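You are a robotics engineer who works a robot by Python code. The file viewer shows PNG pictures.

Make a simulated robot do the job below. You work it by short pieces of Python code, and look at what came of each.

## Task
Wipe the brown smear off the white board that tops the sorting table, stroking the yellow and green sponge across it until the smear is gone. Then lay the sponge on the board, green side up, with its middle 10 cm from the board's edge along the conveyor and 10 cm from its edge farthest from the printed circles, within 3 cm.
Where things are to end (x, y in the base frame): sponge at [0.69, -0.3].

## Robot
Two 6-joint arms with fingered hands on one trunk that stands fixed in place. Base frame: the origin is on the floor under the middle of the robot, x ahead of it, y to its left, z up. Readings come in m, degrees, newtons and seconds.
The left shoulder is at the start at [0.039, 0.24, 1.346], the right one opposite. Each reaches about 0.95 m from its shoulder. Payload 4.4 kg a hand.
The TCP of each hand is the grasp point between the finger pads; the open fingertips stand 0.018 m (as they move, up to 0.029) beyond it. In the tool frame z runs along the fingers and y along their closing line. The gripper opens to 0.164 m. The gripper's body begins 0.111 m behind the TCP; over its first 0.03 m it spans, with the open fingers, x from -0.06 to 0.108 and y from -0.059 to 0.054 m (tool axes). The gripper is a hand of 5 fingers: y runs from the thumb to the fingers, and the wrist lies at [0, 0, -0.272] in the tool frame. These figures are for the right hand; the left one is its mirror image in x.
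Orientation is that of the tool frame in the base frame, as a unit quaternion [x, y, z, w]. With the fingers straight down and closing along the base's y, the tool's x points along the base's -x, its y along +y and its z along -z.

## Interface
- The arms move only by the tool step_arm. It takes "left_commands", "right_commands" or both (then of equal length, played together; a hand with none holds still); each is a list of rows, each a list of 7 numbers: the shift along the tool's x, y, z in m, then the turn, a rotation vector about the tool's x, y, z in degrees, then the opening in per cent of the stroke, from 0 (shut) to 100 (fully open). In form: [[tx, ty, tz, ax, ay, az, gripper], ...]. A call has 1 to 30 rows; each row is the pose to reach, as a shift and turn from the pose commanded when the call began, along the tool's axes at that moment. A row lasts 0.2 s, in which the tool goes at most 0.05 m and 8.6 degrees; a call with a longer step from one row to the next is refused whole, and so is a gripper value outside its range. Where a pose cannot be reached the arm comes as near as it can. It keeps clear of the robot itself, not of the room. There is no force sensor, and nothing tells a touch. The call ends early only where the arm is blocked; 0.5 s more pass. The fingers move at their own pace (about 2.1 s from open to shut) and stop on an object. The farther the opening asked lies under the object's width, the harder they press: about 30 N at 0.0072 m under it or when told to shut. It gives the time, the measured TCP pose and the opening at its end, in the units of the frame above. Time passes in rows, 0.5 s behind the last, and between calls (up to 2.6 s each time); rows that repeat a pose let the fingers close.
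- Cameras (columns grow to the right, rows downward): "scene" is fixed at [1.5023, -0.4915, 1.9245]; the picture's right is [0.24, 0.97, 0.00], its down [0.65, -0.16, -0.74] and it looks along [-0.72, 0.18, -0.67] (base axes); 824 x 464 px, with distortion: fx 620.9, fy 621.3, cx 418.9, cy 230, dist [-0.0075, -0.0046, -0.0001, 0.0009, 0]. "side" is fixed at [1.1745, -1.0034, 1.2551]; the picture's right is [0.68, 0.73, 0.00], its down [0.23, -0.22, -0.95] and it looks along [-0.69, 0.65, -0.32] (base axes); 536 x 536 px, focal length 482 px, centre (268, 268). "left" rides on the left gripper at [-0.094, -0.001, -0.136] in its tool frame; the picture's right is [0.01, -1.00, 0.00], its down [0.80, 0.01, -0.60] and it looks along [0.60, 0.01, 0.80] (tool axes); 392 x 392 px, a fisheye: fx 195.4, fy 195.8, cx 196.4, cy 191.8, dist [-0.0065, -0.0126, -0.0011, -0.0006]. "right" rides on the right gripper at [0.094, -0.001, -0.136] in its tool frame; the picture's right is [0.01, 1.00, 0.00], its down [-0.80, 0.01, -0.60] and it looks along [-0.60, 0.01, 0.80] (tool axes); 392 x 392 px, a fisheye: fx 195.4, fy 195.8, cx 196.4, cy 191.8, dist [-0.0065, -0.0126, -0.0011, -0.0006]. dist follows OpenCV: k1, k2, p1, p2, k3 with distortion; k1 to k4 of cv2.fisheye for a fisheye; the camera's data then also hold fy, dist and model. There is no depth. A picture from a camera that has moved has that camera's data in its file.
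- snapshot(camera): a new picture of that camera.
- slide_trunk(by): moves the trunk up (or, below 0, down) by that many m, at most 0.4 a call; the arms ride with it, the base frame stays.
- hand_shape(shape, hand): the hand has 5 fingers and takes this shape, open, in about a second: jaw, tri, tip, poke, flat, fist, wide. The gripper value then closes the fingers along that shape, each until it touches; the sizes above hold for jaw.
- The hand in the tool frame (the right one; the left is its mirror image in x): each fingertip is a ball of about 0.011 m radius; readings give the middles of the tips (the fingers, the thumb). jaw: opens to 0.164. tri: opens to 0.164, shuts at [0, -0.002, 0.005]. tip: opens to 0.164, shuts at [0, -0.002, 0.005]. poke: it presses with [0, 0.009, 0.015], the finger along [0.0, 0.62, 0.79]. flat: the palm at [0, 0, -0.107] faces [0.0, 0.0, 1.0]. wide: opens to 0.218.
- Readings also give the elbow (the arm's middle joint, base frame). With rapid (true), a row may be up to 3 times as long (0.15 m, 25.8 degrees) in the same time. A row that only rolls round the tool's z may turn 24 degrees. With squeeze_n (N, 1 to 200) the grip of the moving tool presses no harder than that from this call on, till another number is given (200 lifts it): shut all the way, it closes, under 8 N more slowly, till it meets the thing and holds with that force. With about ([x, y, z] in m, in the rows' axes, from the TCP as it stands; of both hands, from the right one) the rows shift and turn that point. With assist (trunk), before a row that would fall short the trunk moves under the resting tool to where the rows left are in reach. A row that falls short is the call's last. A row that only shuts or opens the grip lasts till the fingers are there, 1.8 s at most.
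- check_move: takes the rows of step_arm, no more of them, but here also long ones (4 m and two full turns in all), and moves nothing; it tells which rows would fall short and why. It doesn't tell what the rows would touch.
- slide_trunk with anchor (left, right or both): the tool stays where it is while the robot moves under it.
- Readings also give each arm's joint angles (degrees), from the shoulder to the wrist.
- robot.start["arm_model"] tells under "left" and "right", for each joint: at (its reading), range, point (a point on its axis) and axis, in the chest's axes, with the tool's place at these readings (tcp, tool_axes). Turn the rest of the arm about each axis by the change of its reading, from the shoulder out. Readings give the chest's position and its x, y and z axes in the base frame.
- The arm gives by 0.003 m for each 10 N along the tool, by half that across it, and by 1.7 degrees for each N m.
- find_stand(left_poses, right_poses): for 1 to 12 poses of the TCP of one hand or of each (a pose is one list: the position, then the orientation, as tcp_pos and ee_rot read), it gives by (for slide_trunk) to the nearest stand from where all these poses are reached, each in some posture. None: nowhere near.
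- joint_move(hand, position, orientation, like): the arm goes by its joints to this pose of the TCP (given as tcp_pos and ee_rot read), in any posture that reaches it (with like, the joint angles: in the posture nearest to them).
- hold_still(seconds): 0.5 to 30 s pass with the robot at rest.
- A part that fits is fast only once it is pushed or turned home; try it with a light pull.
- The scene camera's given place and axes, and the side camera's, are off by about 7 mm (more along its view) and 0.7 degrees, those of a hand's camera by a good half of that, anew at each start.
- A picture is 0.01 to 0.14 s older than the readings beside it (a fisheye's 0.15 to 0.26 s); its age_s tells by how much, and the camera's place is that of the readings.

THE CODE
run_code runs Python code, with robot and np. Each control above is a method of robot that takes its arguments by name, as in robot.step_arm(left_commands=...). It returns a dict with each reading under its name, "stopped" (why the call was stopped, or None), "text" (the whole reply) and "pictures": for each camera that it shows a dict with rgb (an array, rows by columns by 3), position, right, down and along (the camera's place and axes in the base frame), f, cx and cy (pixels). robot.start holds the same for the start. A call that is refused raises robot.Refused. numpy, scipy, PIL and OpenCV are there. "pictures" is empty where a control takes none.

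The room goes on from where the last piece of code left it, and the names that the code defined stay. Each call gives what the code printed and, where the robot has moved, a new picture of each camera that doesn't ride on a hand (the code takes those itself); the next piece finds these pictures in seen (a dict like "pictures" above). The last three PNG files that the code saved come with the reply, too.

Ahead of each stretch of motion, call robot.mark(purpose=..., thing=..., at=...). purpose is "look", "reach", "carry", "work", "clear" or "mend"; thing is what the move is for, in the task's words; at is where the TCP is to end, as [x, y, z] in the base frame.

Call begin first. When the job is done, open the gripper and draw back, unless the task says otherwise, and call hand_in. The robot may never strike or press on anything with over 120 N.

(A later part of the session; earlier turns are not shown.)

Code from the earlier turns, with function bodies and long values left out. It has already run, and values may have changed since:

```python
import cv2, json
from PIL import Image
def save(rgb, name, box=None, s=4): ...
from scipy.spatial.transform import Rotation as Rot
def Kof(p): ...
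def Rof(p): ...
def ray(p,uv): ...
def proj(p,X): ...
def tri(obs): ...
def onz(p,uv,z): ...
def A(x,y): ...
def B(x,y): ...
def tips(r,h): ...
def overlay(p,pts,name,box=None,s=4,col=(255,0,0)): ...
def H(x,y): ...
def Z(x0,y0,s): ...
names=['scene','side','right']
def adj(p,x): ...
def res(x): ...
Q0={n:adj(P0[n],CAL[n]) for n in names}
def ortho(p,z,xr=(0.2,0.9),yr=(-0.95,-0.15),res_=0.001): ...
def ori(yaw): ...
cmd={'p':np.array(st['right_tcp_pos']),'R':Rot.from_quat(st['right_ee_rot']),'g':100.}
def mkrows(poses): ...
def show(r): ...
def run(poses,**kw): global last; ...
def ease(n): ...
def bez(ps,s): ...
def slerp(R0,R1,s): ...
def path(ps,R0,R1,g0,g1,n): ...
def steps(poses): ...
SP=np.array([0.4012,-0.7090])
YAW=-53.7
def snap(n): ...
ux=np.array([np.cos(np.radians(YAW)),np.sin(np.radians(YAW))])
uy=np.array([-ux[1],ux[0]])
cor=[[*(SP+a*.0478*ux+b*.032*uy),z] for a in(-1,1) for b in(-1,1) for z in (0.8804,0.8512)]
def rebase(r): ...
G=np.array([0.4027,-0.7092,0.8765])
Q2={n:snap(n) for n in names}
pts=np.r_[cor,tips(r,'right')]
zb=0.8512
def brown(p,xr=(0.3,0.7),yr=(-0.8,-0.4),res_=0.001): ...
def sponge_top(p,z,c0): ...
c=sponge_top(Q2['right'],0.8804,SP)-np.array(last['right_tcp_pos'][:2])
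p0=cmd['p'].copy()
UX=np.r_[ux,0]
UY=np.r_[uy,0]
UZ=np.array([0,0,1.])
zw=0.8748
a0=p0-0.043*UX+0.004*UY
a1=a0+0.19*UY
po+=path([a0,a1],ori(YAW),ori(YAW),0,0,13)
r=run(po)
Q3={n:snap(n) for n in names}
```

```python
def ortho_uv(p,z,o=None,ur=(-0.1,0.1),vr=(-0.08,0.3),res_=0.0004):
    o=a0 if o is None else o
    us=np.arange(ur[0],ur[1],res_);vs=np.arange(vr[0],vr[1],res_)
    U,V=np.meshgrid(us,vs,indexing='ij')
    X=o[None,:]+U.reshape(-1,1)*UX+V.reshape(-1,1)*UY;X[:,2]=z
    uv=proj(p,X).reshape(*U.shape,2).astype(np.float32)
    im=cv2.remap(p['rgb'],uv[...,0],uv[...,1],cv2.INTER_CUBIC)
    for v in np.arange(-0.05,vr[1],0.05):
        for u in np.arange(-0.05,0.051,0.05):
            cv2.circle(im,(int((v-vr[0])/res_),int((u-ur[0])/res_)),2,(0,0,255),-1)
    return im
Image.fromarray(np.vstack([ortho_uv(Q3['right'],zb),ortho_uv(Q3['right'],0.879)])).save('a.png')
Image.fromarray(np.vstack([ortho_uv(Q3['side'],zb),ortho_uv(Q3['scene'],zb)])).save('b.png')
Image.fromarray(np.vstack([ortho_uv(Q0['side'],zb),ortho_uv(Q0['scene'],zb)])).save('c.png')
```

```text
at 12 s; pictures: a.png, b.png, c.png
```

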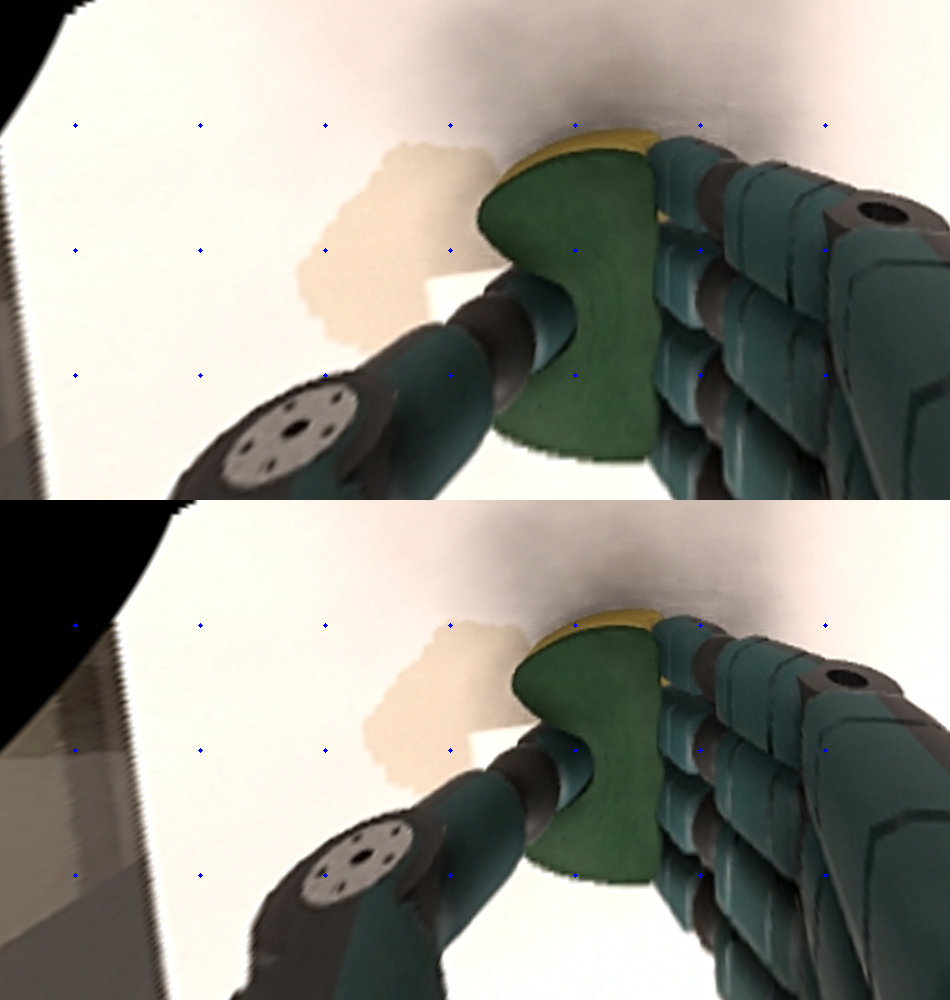

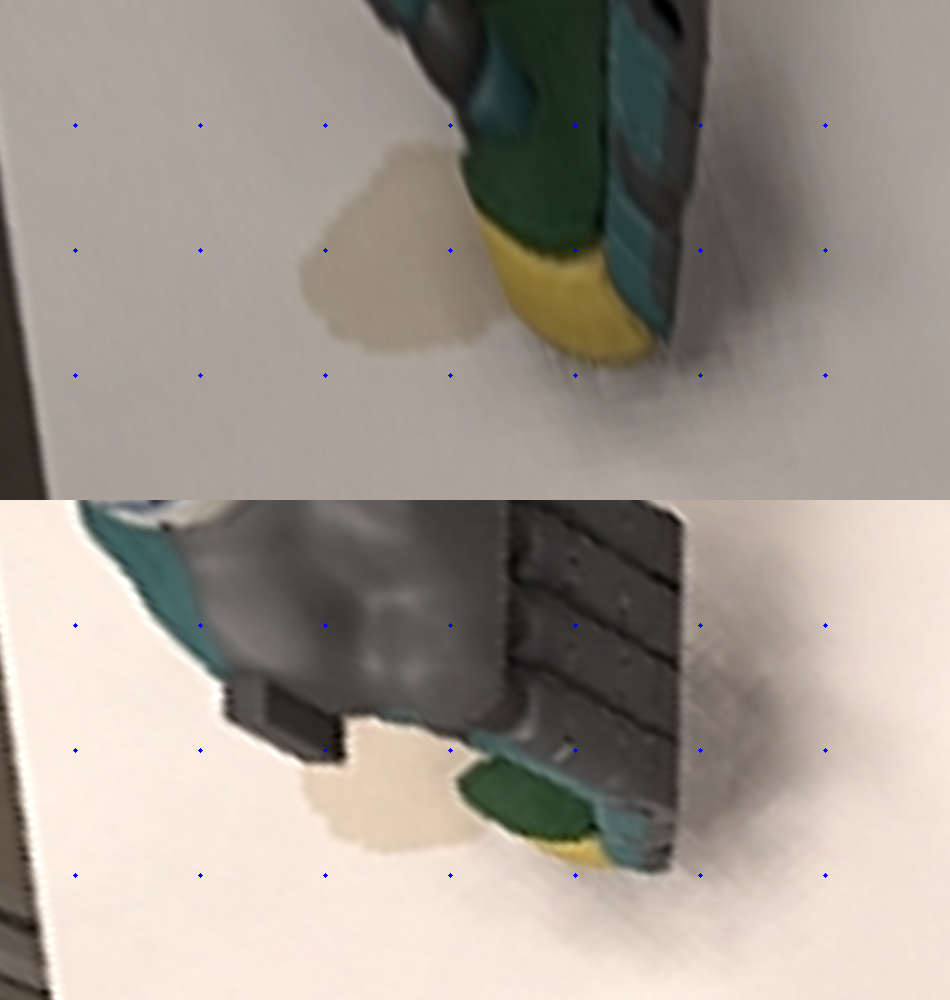

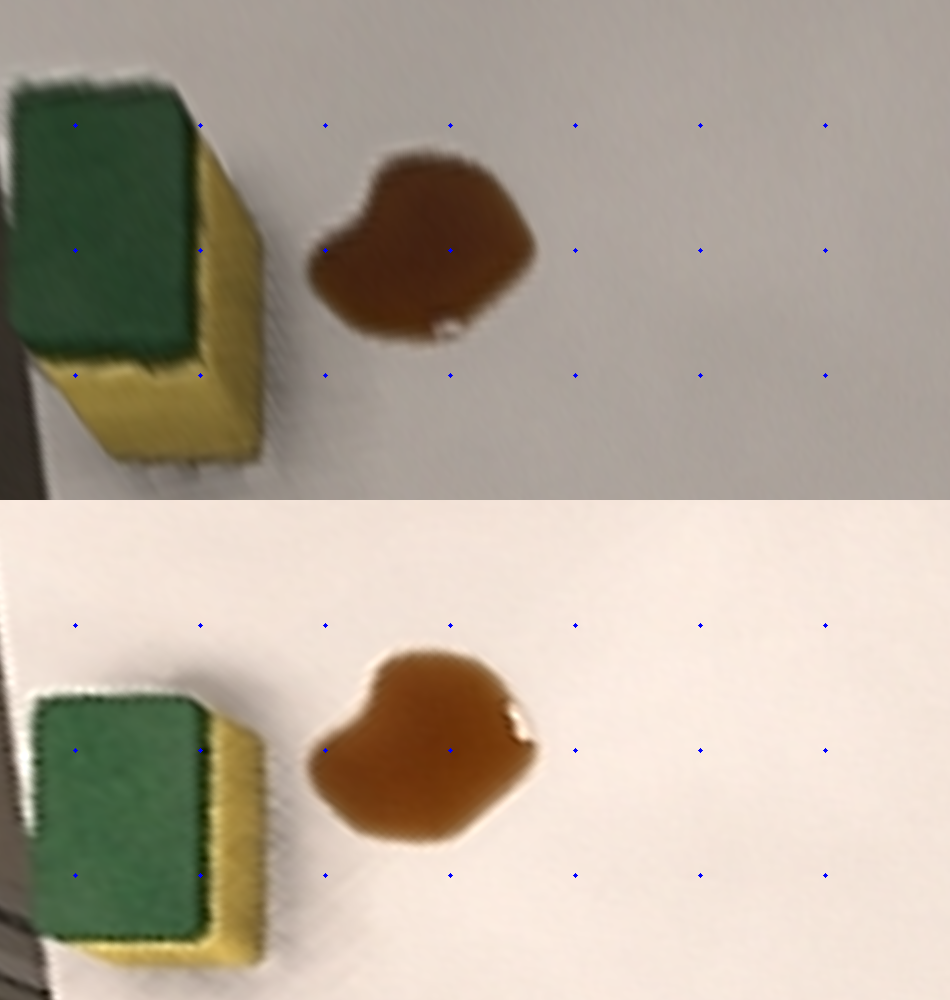

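```python
def W(u,v,z): 
    p=a0+u*UX+v*UY; p[2]=z; return p
zw=0.8728
robot.mark(purpose='work',thing='brown smear on the white board',at=[float(v) for v in W(0,0.225,zw)])
R_=ori(YAW)
po=path([cmd['p'],W(0,0.17,zw),W(0,0.06,zw),W(0,0.025,zw)],R_,R_,0,0,10)
po+=path([W(0,0.025,zw),W(0,0.225,zw)],R_,R_,0,0,12)
print(steps(po))
r=run(po)
def look():
    Q={n:snap(n) for n in names}
    save(Q['right']['rgb'],'a.png',None,3)
    save(Q['side']['rgb'],'b.png',(60,280,280,400),5)
    Image.fromarray(np.vstack([ortho_uv(Q['side'],zb),ortho_uv(Q['scene'],zb)])).save('c.png')
    return Q
Q4=look()
```

```text
(np.float64(0.03179634579542469), np.float64(0.0))
t 16.4 stopped None tcp [0.5649, -0.5424, 0.8749] cmd [ 0.5631 -0.541   0.8728] rot err [-0.2057 -0.1527 -0.5575] w 0.022
tips tool [[0.043, 0.0013, 0.0058], [0.0144, 0.0008, 0.0055], [-0.014, 0.002, 0.0061], [-0.0426, 0.0008, 0.006], [-0.0002, -0.0428, 0.002]]
tips z [0.8689 0.8693 0.8689 0.8691 0.8729] joints [34.3, 41.5, 0.0, 55.6, -143.4, 95.3, 132.0] elbow [0.2421, -0.4553, 1.1448] chest [0.0097, -0.0022, 1.3362]
at 16 s; pictures: scene, side, a.png, b.png, c.png
```

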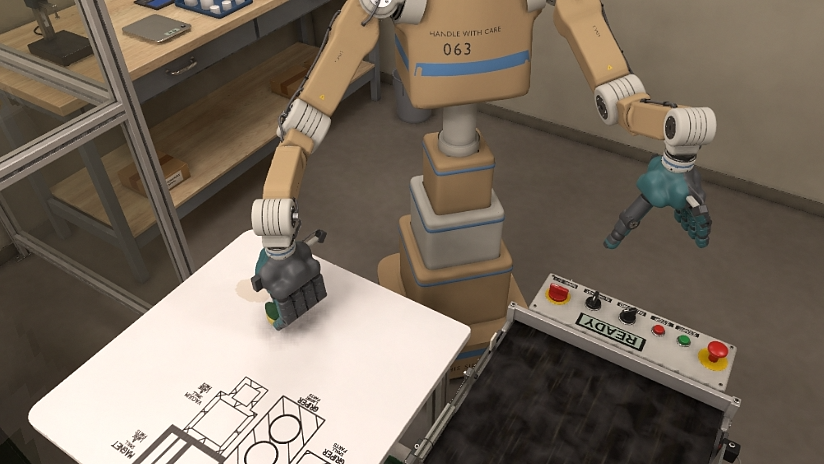

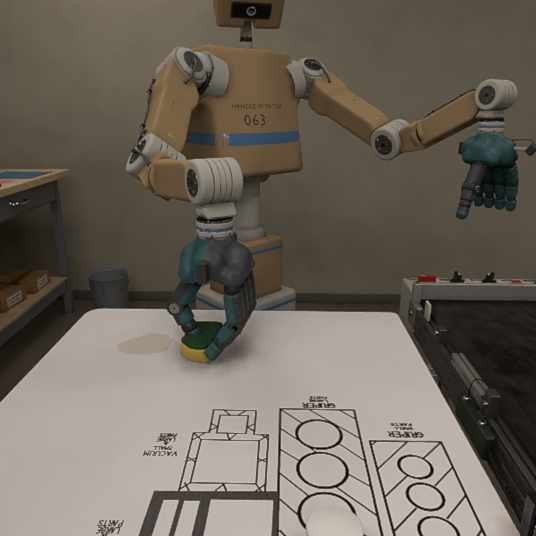

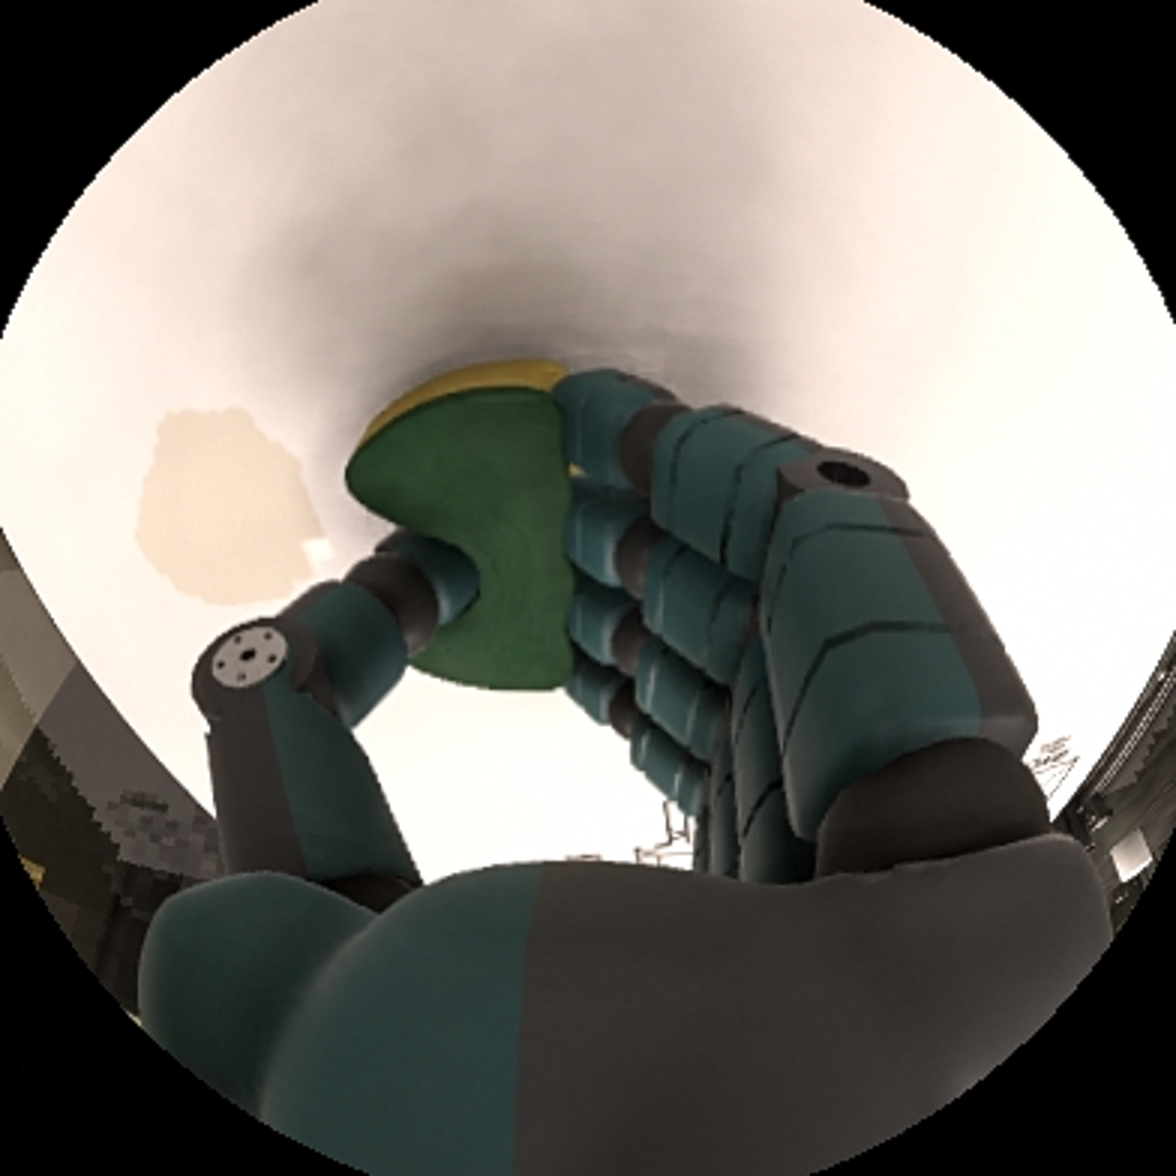

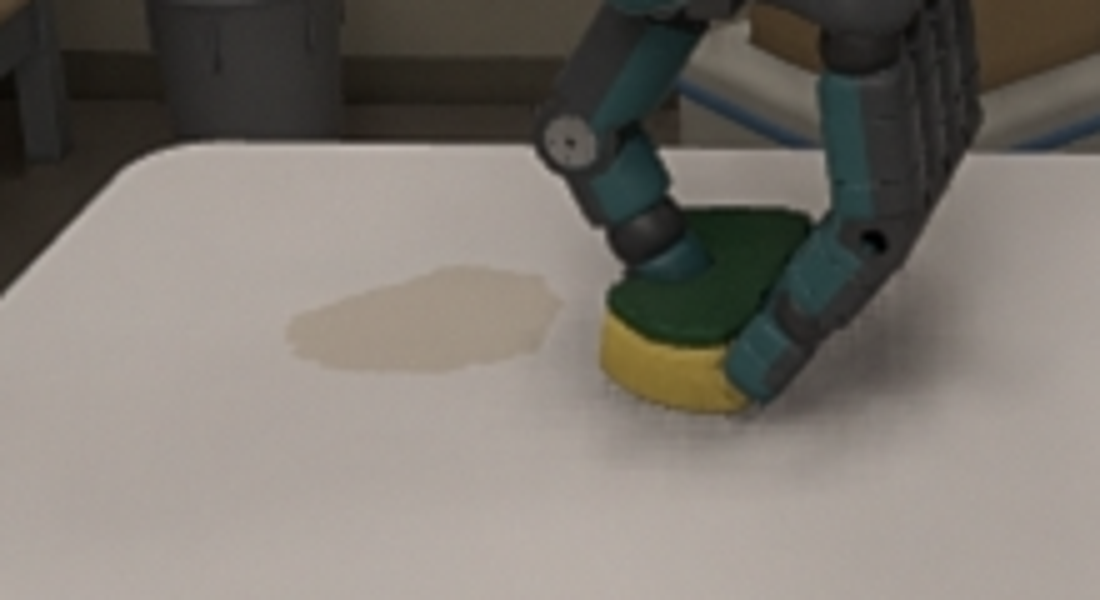

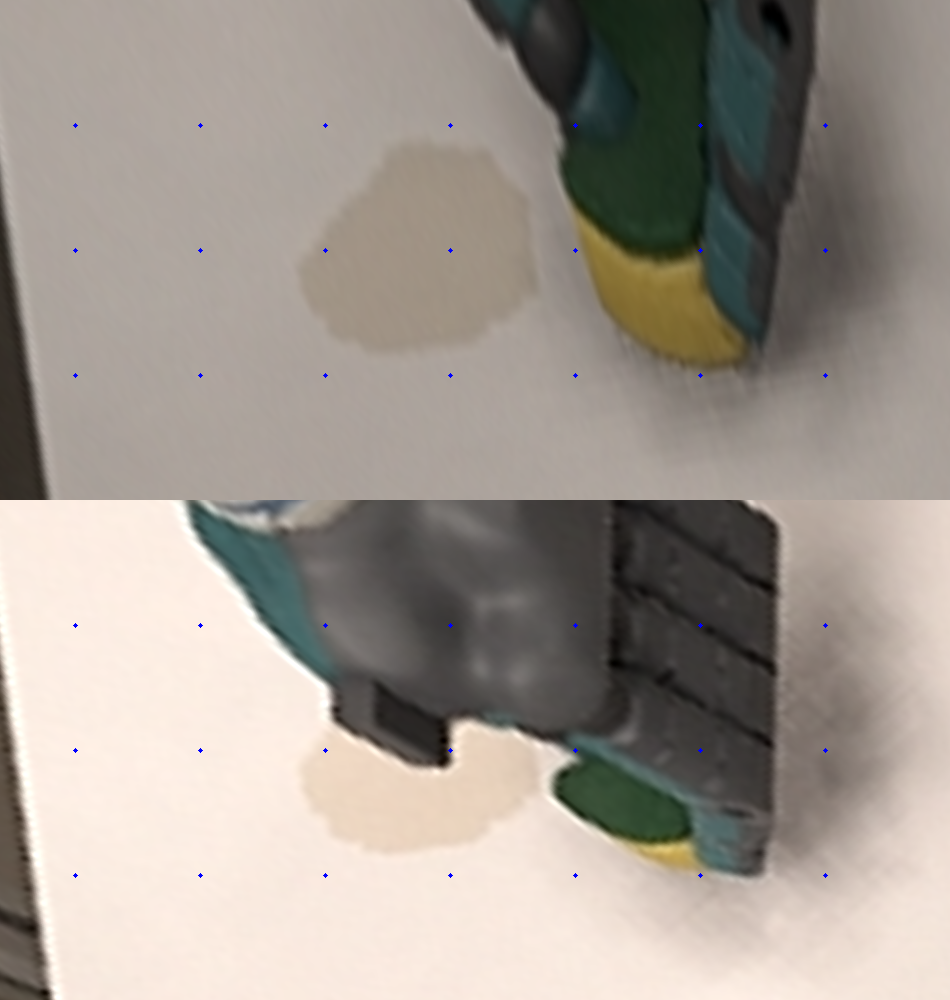

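```python
def samp(p,u,v,rad=0.008):
    g=np.array([W(u+a,v+b,zb) for a in np.linspace(-rad,rad,9) for b in np.linspace(-rad,rad,9)])
    uv=proj(p,g).astype(np.float32)
    return cv2.remap(p['rgb'].astype(np.float32),uv[None,:,0],uv[None,:,1],cv2.INTER_LINEAR)[0].mean(0)
def film(Q):
    for n in ['side','scene']:
        ref=samp(Q[n],0.02,0.015)
        out=[]
        for u,v in [(0.02,0.065),(0.025,0.085),(0.0,0.07),(-0.025,0.09),(0.01,0.11)]:
            c=samp(Q[n],u,v,0.005)/ref; out.append(round(float(np.log(c[0]/c[2])),3))
        print(n,out)
film(Q3);film(Q4)
for Q,f in ((Q3,'a'),(Q4,'b')):
    ims=[robot.snapshot(camera='side')['pictures']['side']['rgb'].astype(float) for i in range(6)] if Q is Q4 else [Q['side']['rgb'].astype(float)]
    im=np.clip(np.mean(ims,0)*1.5,0,255).astype(np.uint8)
    save(im,f+'.png',(150,310,250,375),11)
Image.fromarray(np.hstack([np.array(Image.fromarray(Q['right']['rgb']).crop((100,105,230,245)).resize((520,560),Image.BICUBIC)) for Q in (Q3,Q4)])).save('c.png')
```

```text
side [0.114, 0.113, 0.113, 0.121, 0.136]
scene [0.12, 0.121, 0.118, -0.052, 0.052]
side [0.092, 0.09, 0.094, 0.094, 0.092]
scene [0.099, 0.101, 0.076, -0.044, 0.102]
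at 16 s; pictures: a.png, b.png, c.png
```

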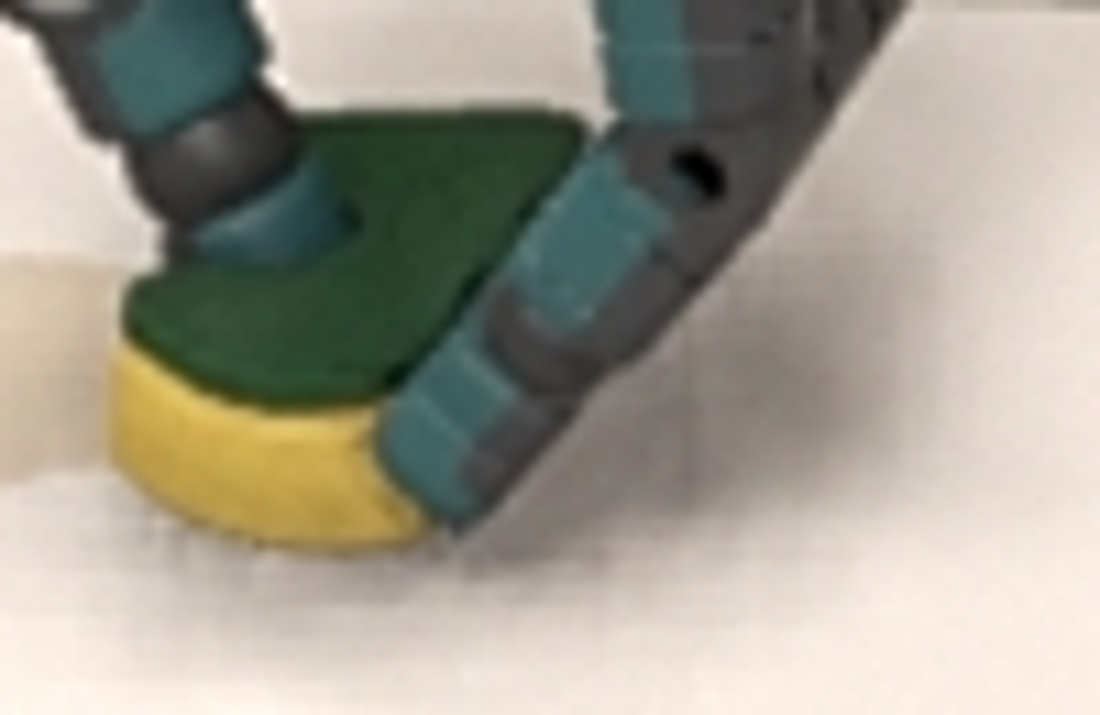

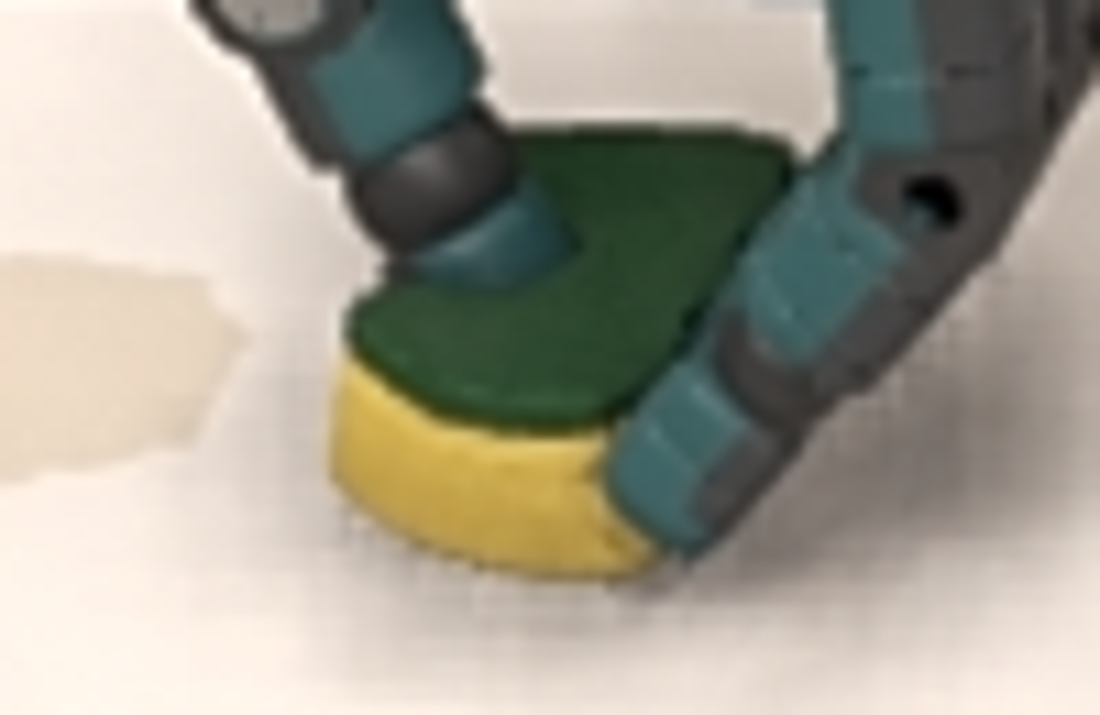

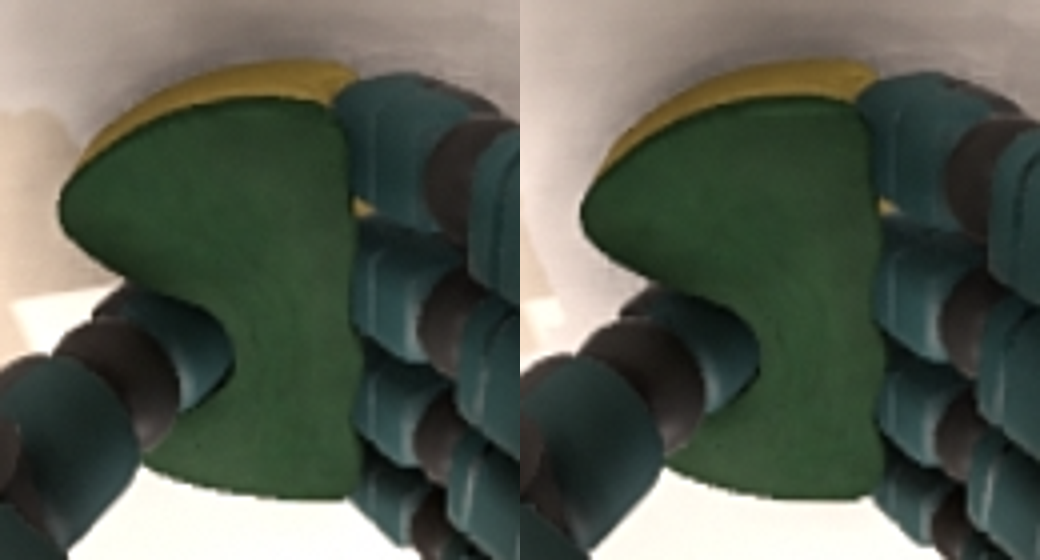

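```python
zw=0.8702
robot.mark(purpose='work',thing='brown smear on the white board',at=[float(v) for v in W(0,0.21,zw)])
po=path([cmd['p'],W(0,0.20,zw),W(0,0.06,zw),W(0,0.03,zw)],R_,R_,0,0,8)
po+=path([W(0,0.03,zw),W(0,0.205,zw)],R_,R_,0,0,7)
po+=path([W(0,0.205,zw),W(0,0.03,zw)],R_,R_,0,0,7)
po+=path([W(0,0.03,zw),W(0,0.21,zw)],R_,R_,0,0,8)
print(steps(po))
r=run(po)
Q5=look();film(Q5)
```

```text
(np.float64(0.04677365325547981), np.float64(0.0))
t 22.7 stopped None tcp [0.5507, -0.5536, 0.8732] cmd [ 0.551  -0.5499  0.8702] rot err [-0.4609  0.1048 -0.4555] w 0.022
tips tool [[0.043, 0.0013, 0.0058], [0.0144, 0.0008, 0.0055], [-0.014, 0.002, 0.0061], [-0.0426, 0.0008, 0.006], [-0.0002, -0.0428, 0.002]]
tips z [0.8672 0.8676 0.8672 0.8674 0.8715] joints [32.3, 42.7, 0.0, 57.3, -142.1, 95.4, 132.0] elbow [0.2299, -0.462, 1.1405] chest [0.0105, -0.002, 1.3362]
side [0.063, 0.061, 0.061, 0.064, 0.064]
scene [0.066, 0.071, 0.05, -0.047, 0.068]
at 23 s; pictures: scene, side, a.png, b.png, c.png
```

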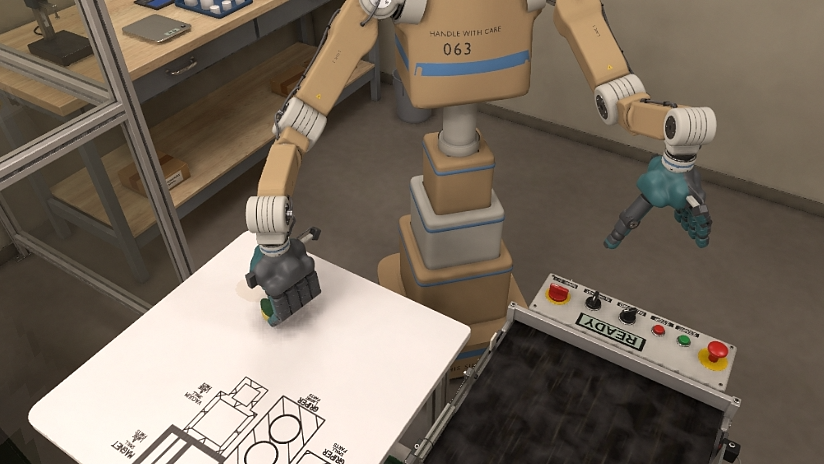

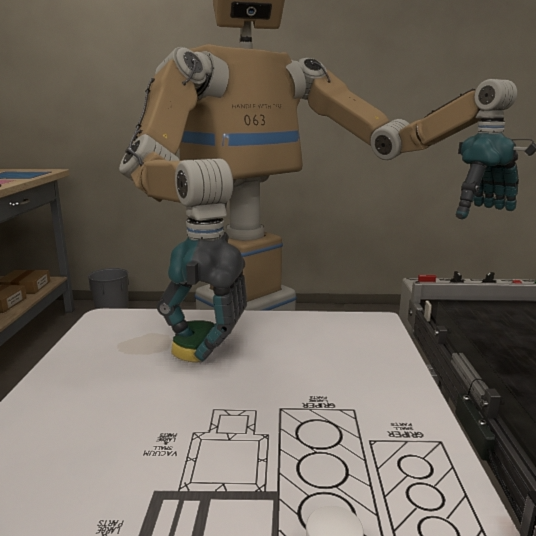

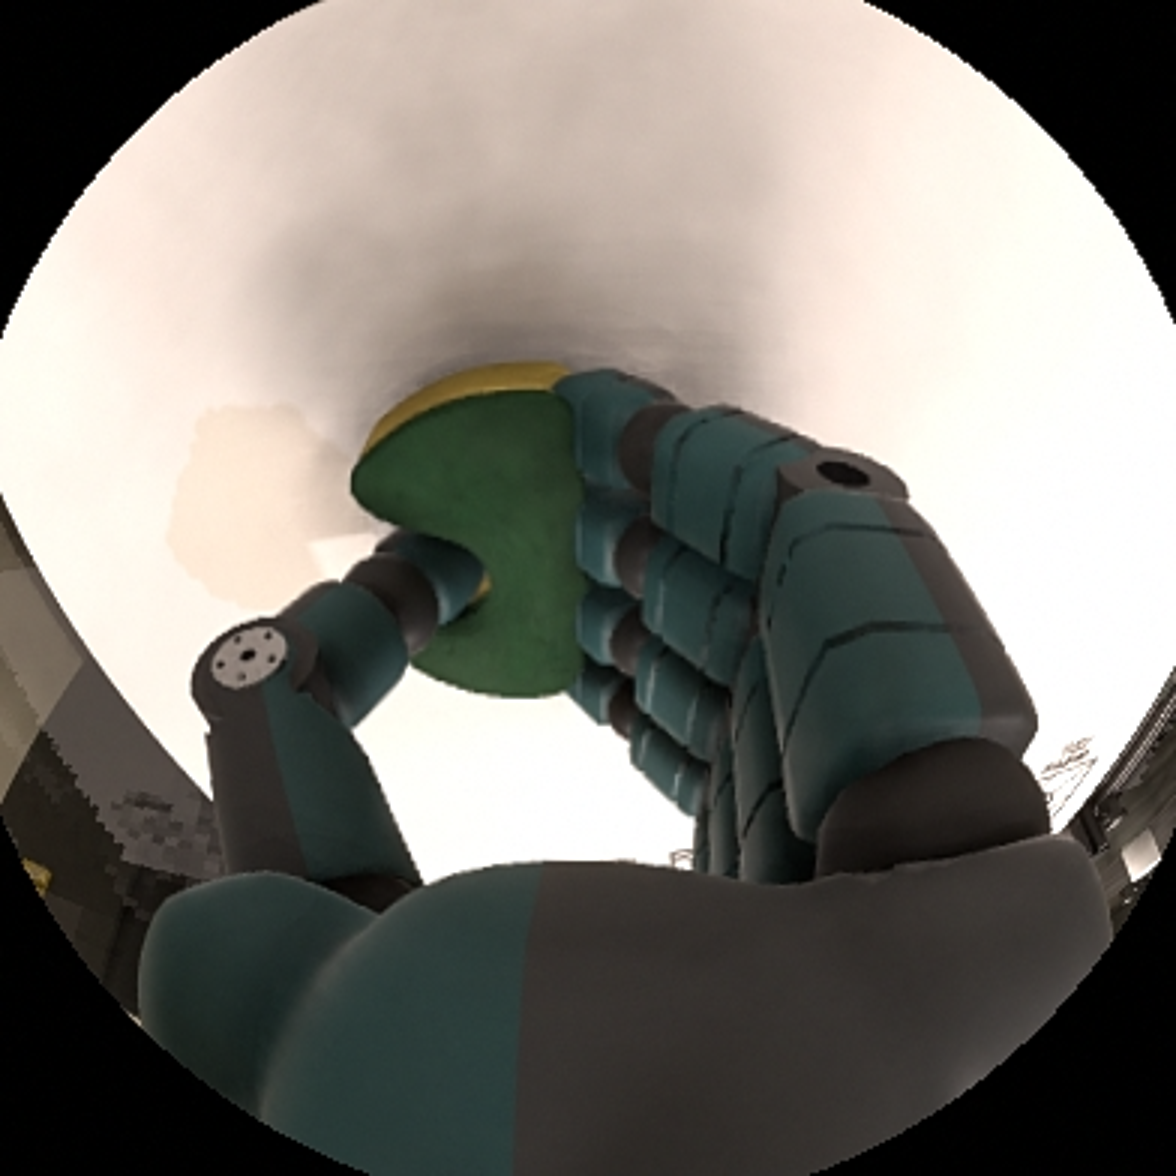

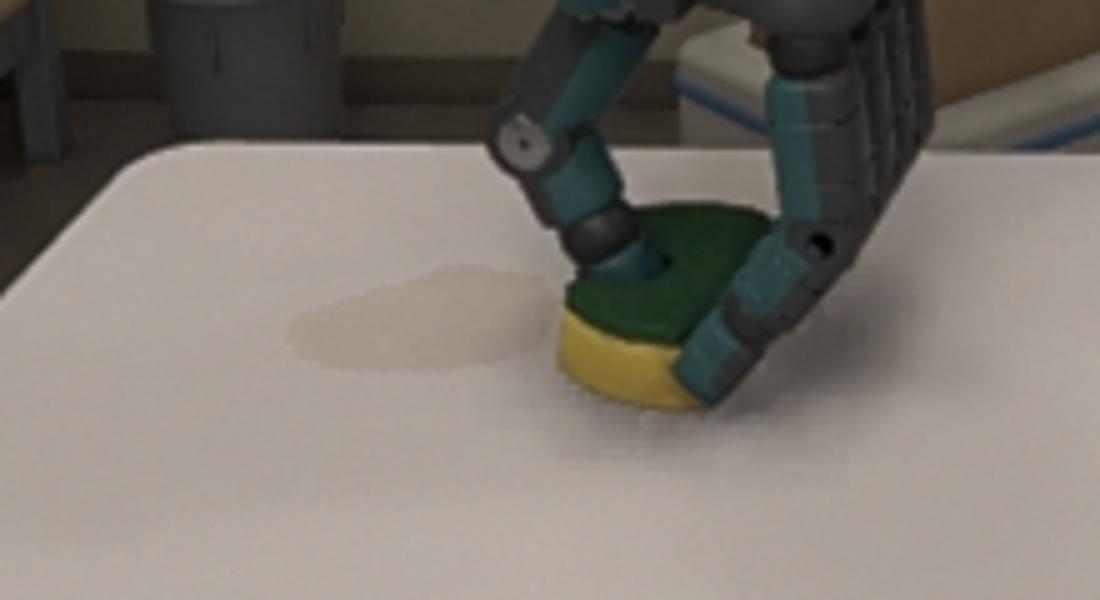

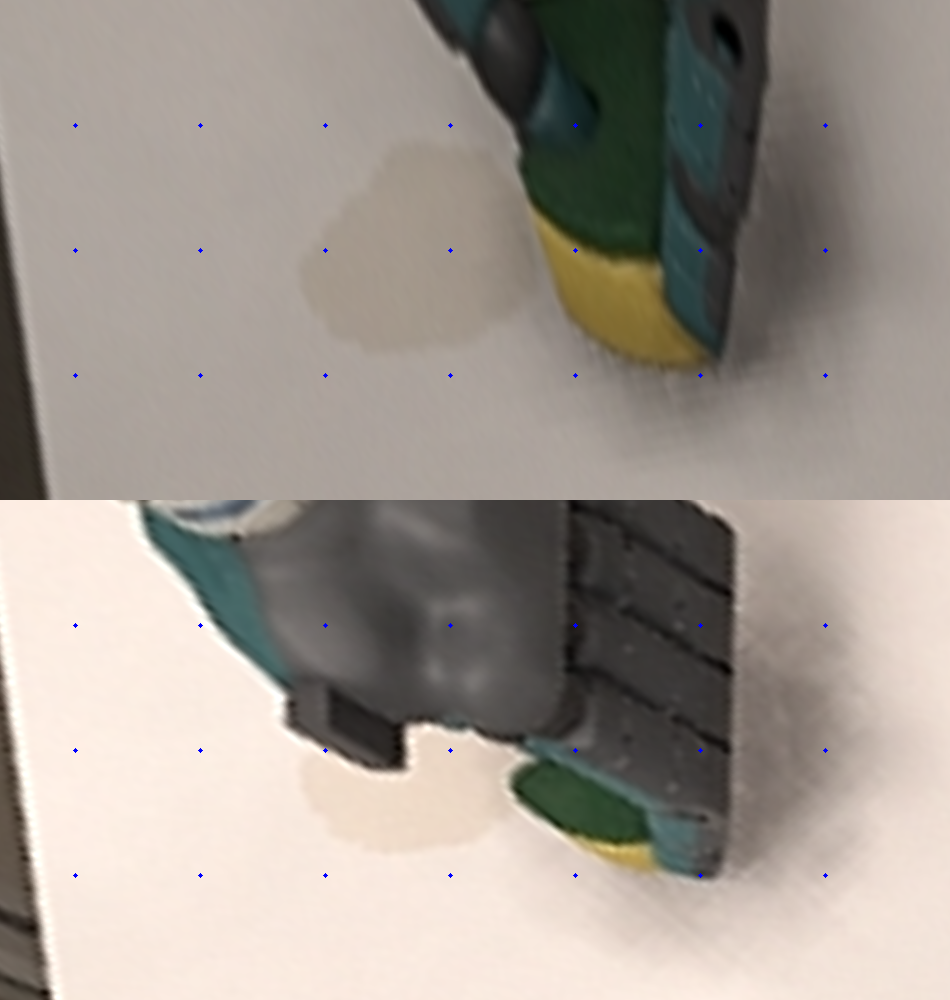

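```python
robot.mark(purpose='look',thing='pale film left of the brown smear',at=[float(v) for v in last['right_tcp_pos']])
r=robot.hold_still(seconds=2.0);show(r);last=r
Q6=look();film(Q6)
```

```text
t 24.7 stopped None tcp [0.5512, -0.5533, 0.873] cmd [ 0.551  -0.5499  0.8702] rot err [-0.4622 -0.1515 -0.4555] w 0.022
tips tool [[0.043, 0.0013, 0.0058], [0.0144, 0.0008, 0.0055], [-0.014, 0.002, 0.0061], [-0.0426, 0.0008, 0.006], [-0.0002, -0.0428, 0.002]]
tips z [0.8668 0.8674 0.867  0.8673 0.8711] joints [32.3, 42.6, 0.0, 57.3, -142.2, 95.3, 132.0] elbow [0.2273, -0.4615, 1.139] chest [0.0102, -0.0022, 1.3362]
side [0.044, 0.046, 0.047, 0.052, 0.052]
scene [0.054, 0.057, 0.042, -0.037, 0.063]
at 25 s; pictures: scene, side, a.png, b.png, c.png
```

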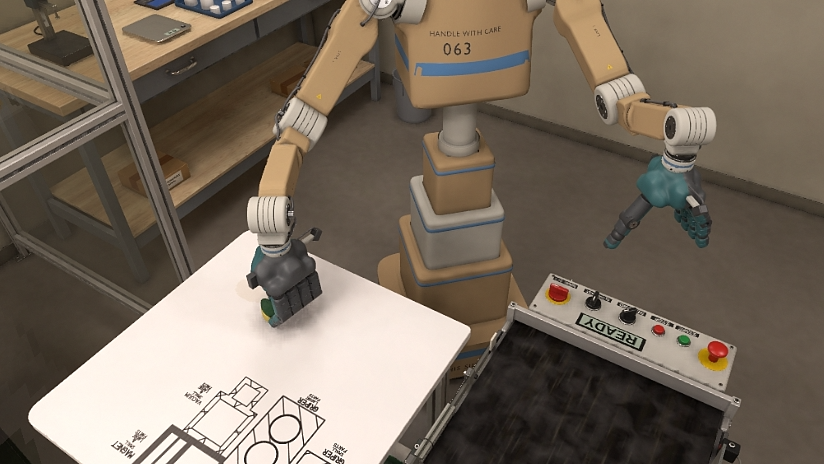

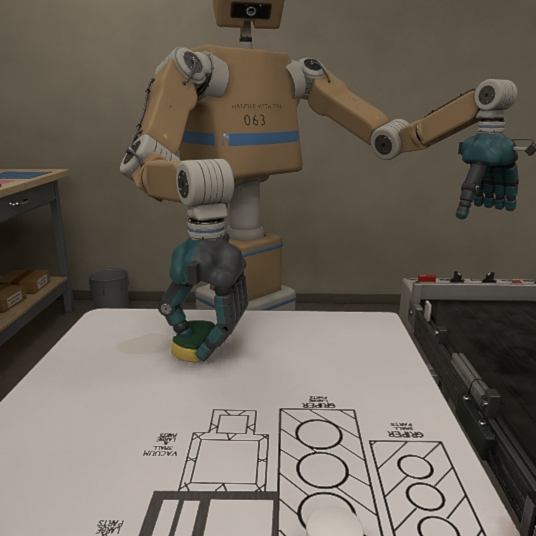

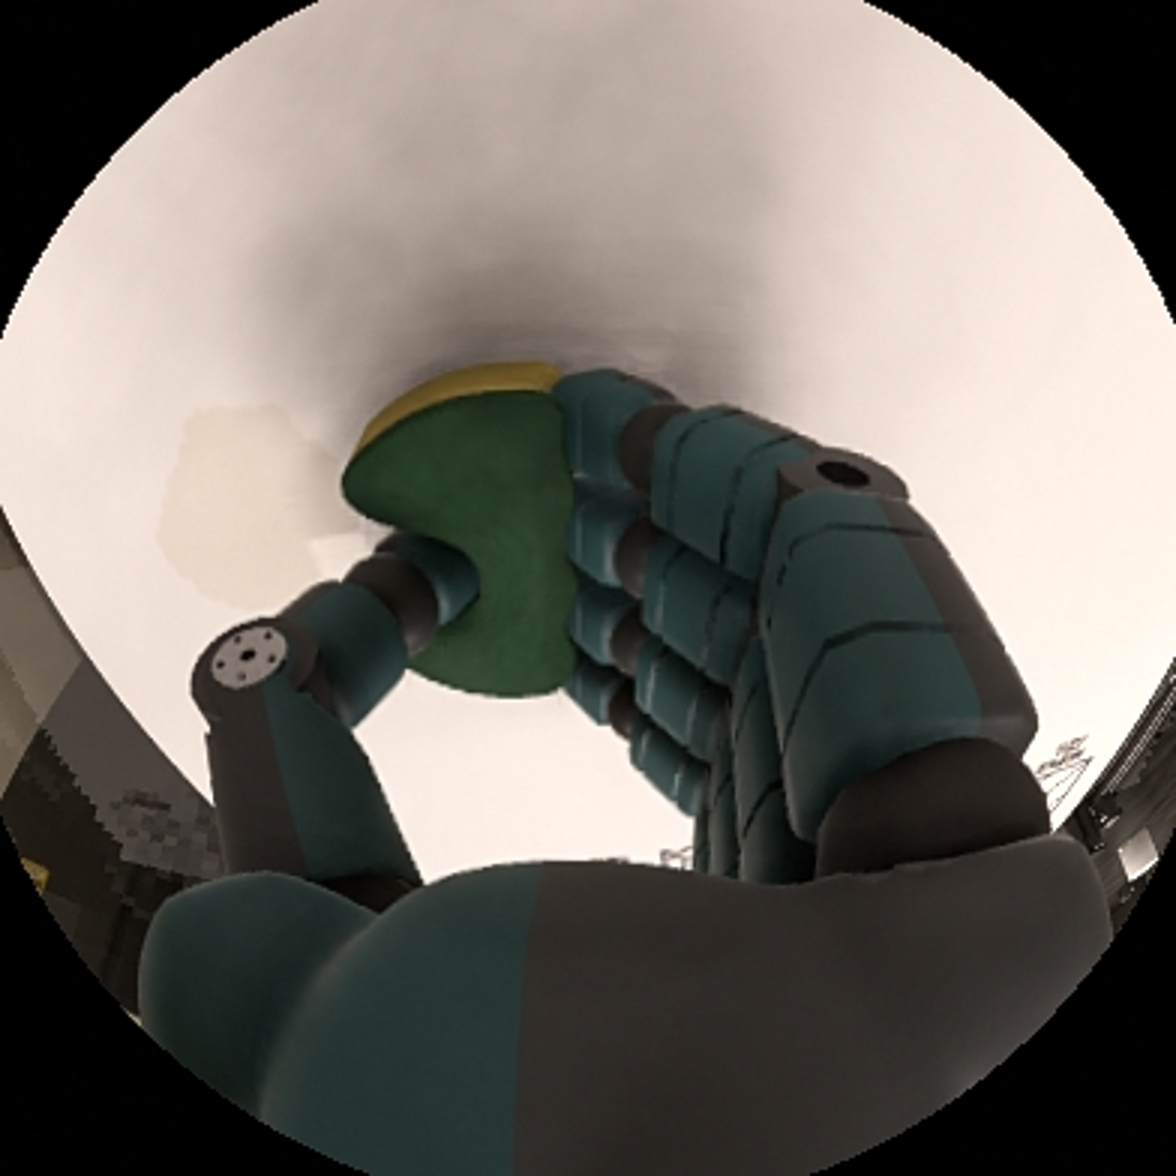

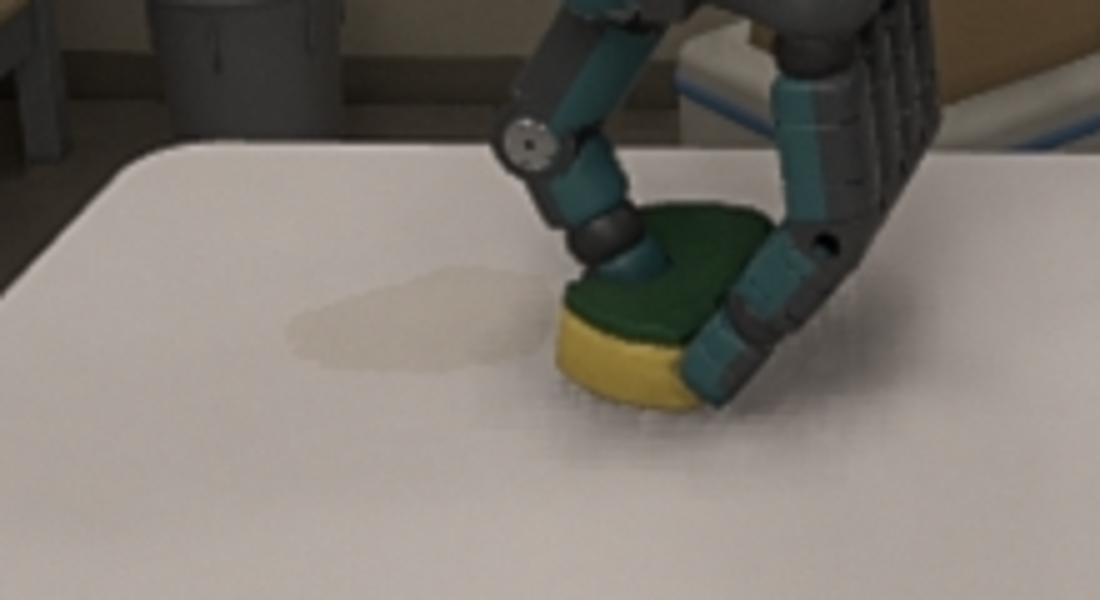

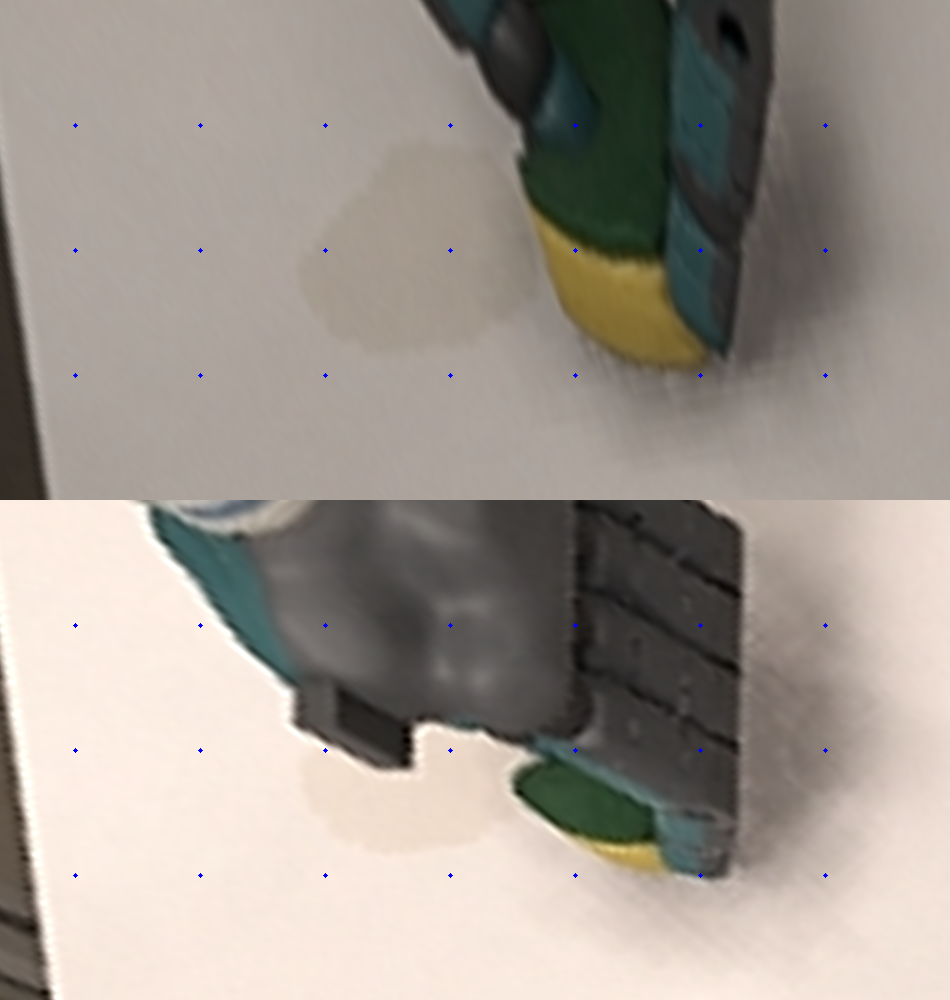

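```python
for a,b in [((1026,609),(833,566)),((990,672),(855,603)),((940,747),(880,660)),((835,890),(988,785))]:
    X,e=tri([(Q0['scene'],H(*a)),(Q0['side'],H(*b))]); print(X,e,'beyond edge',(X[0]+X[1]-0.525)/2**.5)
E1=np.r_[onz(Q0['scene'],[H(530,465),H(930,648)],zb),onz(Q0['side'],[H(210,617),H(785,625)],zb)]
E2=np.r_[onz(Q0['scene'],[H(940,672),H(765,926)],zb),onz(Q0['side'],[H(800,632),H(1040,1065)],zb)]
d1_=(E1[:,0]-E1[:,1]);s2_=(E2[:,0]+E2[:,1]);print(d1_,s2_)
dd=d1_.mean()+0.1*2**.5; ss=s2_.mean()-0.1*2**.5
print('target from edges',(ss+dd)/2,(ss-dd)/2)
TG=np.array([0.689,-0.302]);YF=-45
uyF=np.array([np.cos(np.radians(YF+90)),np.sin(np.radians(YF+90)),0])
F=np.r_[TG,0.8748]+0.026*uyF
pc=cmd['p'].copy()
carry=path([pc,pc+[0,0.005,0.07],F+[0,-0.005,0.075],F],R_,ori(YF),0,0,14)
print(F,steps(carry),[np.round(p[0],3) for p in carry])
print(robot.check_move(right_commands=mkrows(carry+[(F+[-0.04,-0.04,0.17],ori(YF),0)]))['text'])
```

```text
[ 0.6701 -0.0715  0.8864] [array([-0. , -0.2]), array([0.1, 0.1])] beyond edge 0.05206564357145661
[ 0.7353 -0.1358  0.8787] [array([-0.4, -1.1]), array([0.9, 0.7])] beyond edge 0.052687115524484324
[ 0.804  -0.2113  0.8644] [array([-0.3, -0.9]), array([0.8, 0.6])] beyond edge 0.047889303445802237
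[ 0.9506 -0.3537  0.875 ] [array([1.3, 6.1]), array([-6.2, -5.8])] beyond edge 0.05085971134010527
[0.8523 0.8505 0.8556 0.8587] [0.5261 0.5246 0.5189 0.5172]
target from edges 0.687971062983513 -0.30771652711327163
[ 0.7074 -0.2836  0.8748] (np.float64(0.050144716625973), np.float64(0.967966062709968)) [array([ 0.551, -0.55 ,  0.873]), array([ 0.552, -0.547,  0.88 ]), array([ 0.556, -0.54 ,  0.891]), array([ 0.566, -0.524,  0.903]), array([ 0.582, -0.497,  0.915]), array([ 0.604, -0.46 ,  0.923]), array([ 0.629, -0.417,  0.927]), array([ 0.655, -0.374,  0.925]), array([ 0.677, -0.337,  0.919]), array([ 0.693, -0.31 ,  0.908]), array([ 0.702, -0.294,  0.896]), array([ 0.706, -0.286,  0.885]), array([ 0.707, -0.284,  0.878]), array([ 0.707, -0.284,  0.875])]
right hand would fall short: row 11, 12, 13, 14 (row 11: joint 4 at its end (1 is at the shoulder); short by 0.008 m and 0.0 degrees; another posture of the arm reaches the last pose; with assist the robot looks for a place from which the rows are in reach)
right fingertips at the last pose, as now bent (base frame): [[0.64, -0.294, 1.038], [0.661, -0.315, 1.038], [0.68, -0.335, 1.039], [0.701, -0.355, 1.039], [0.639, -0.356, 1.042]]
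at 25 s; pictures: scene, side
```

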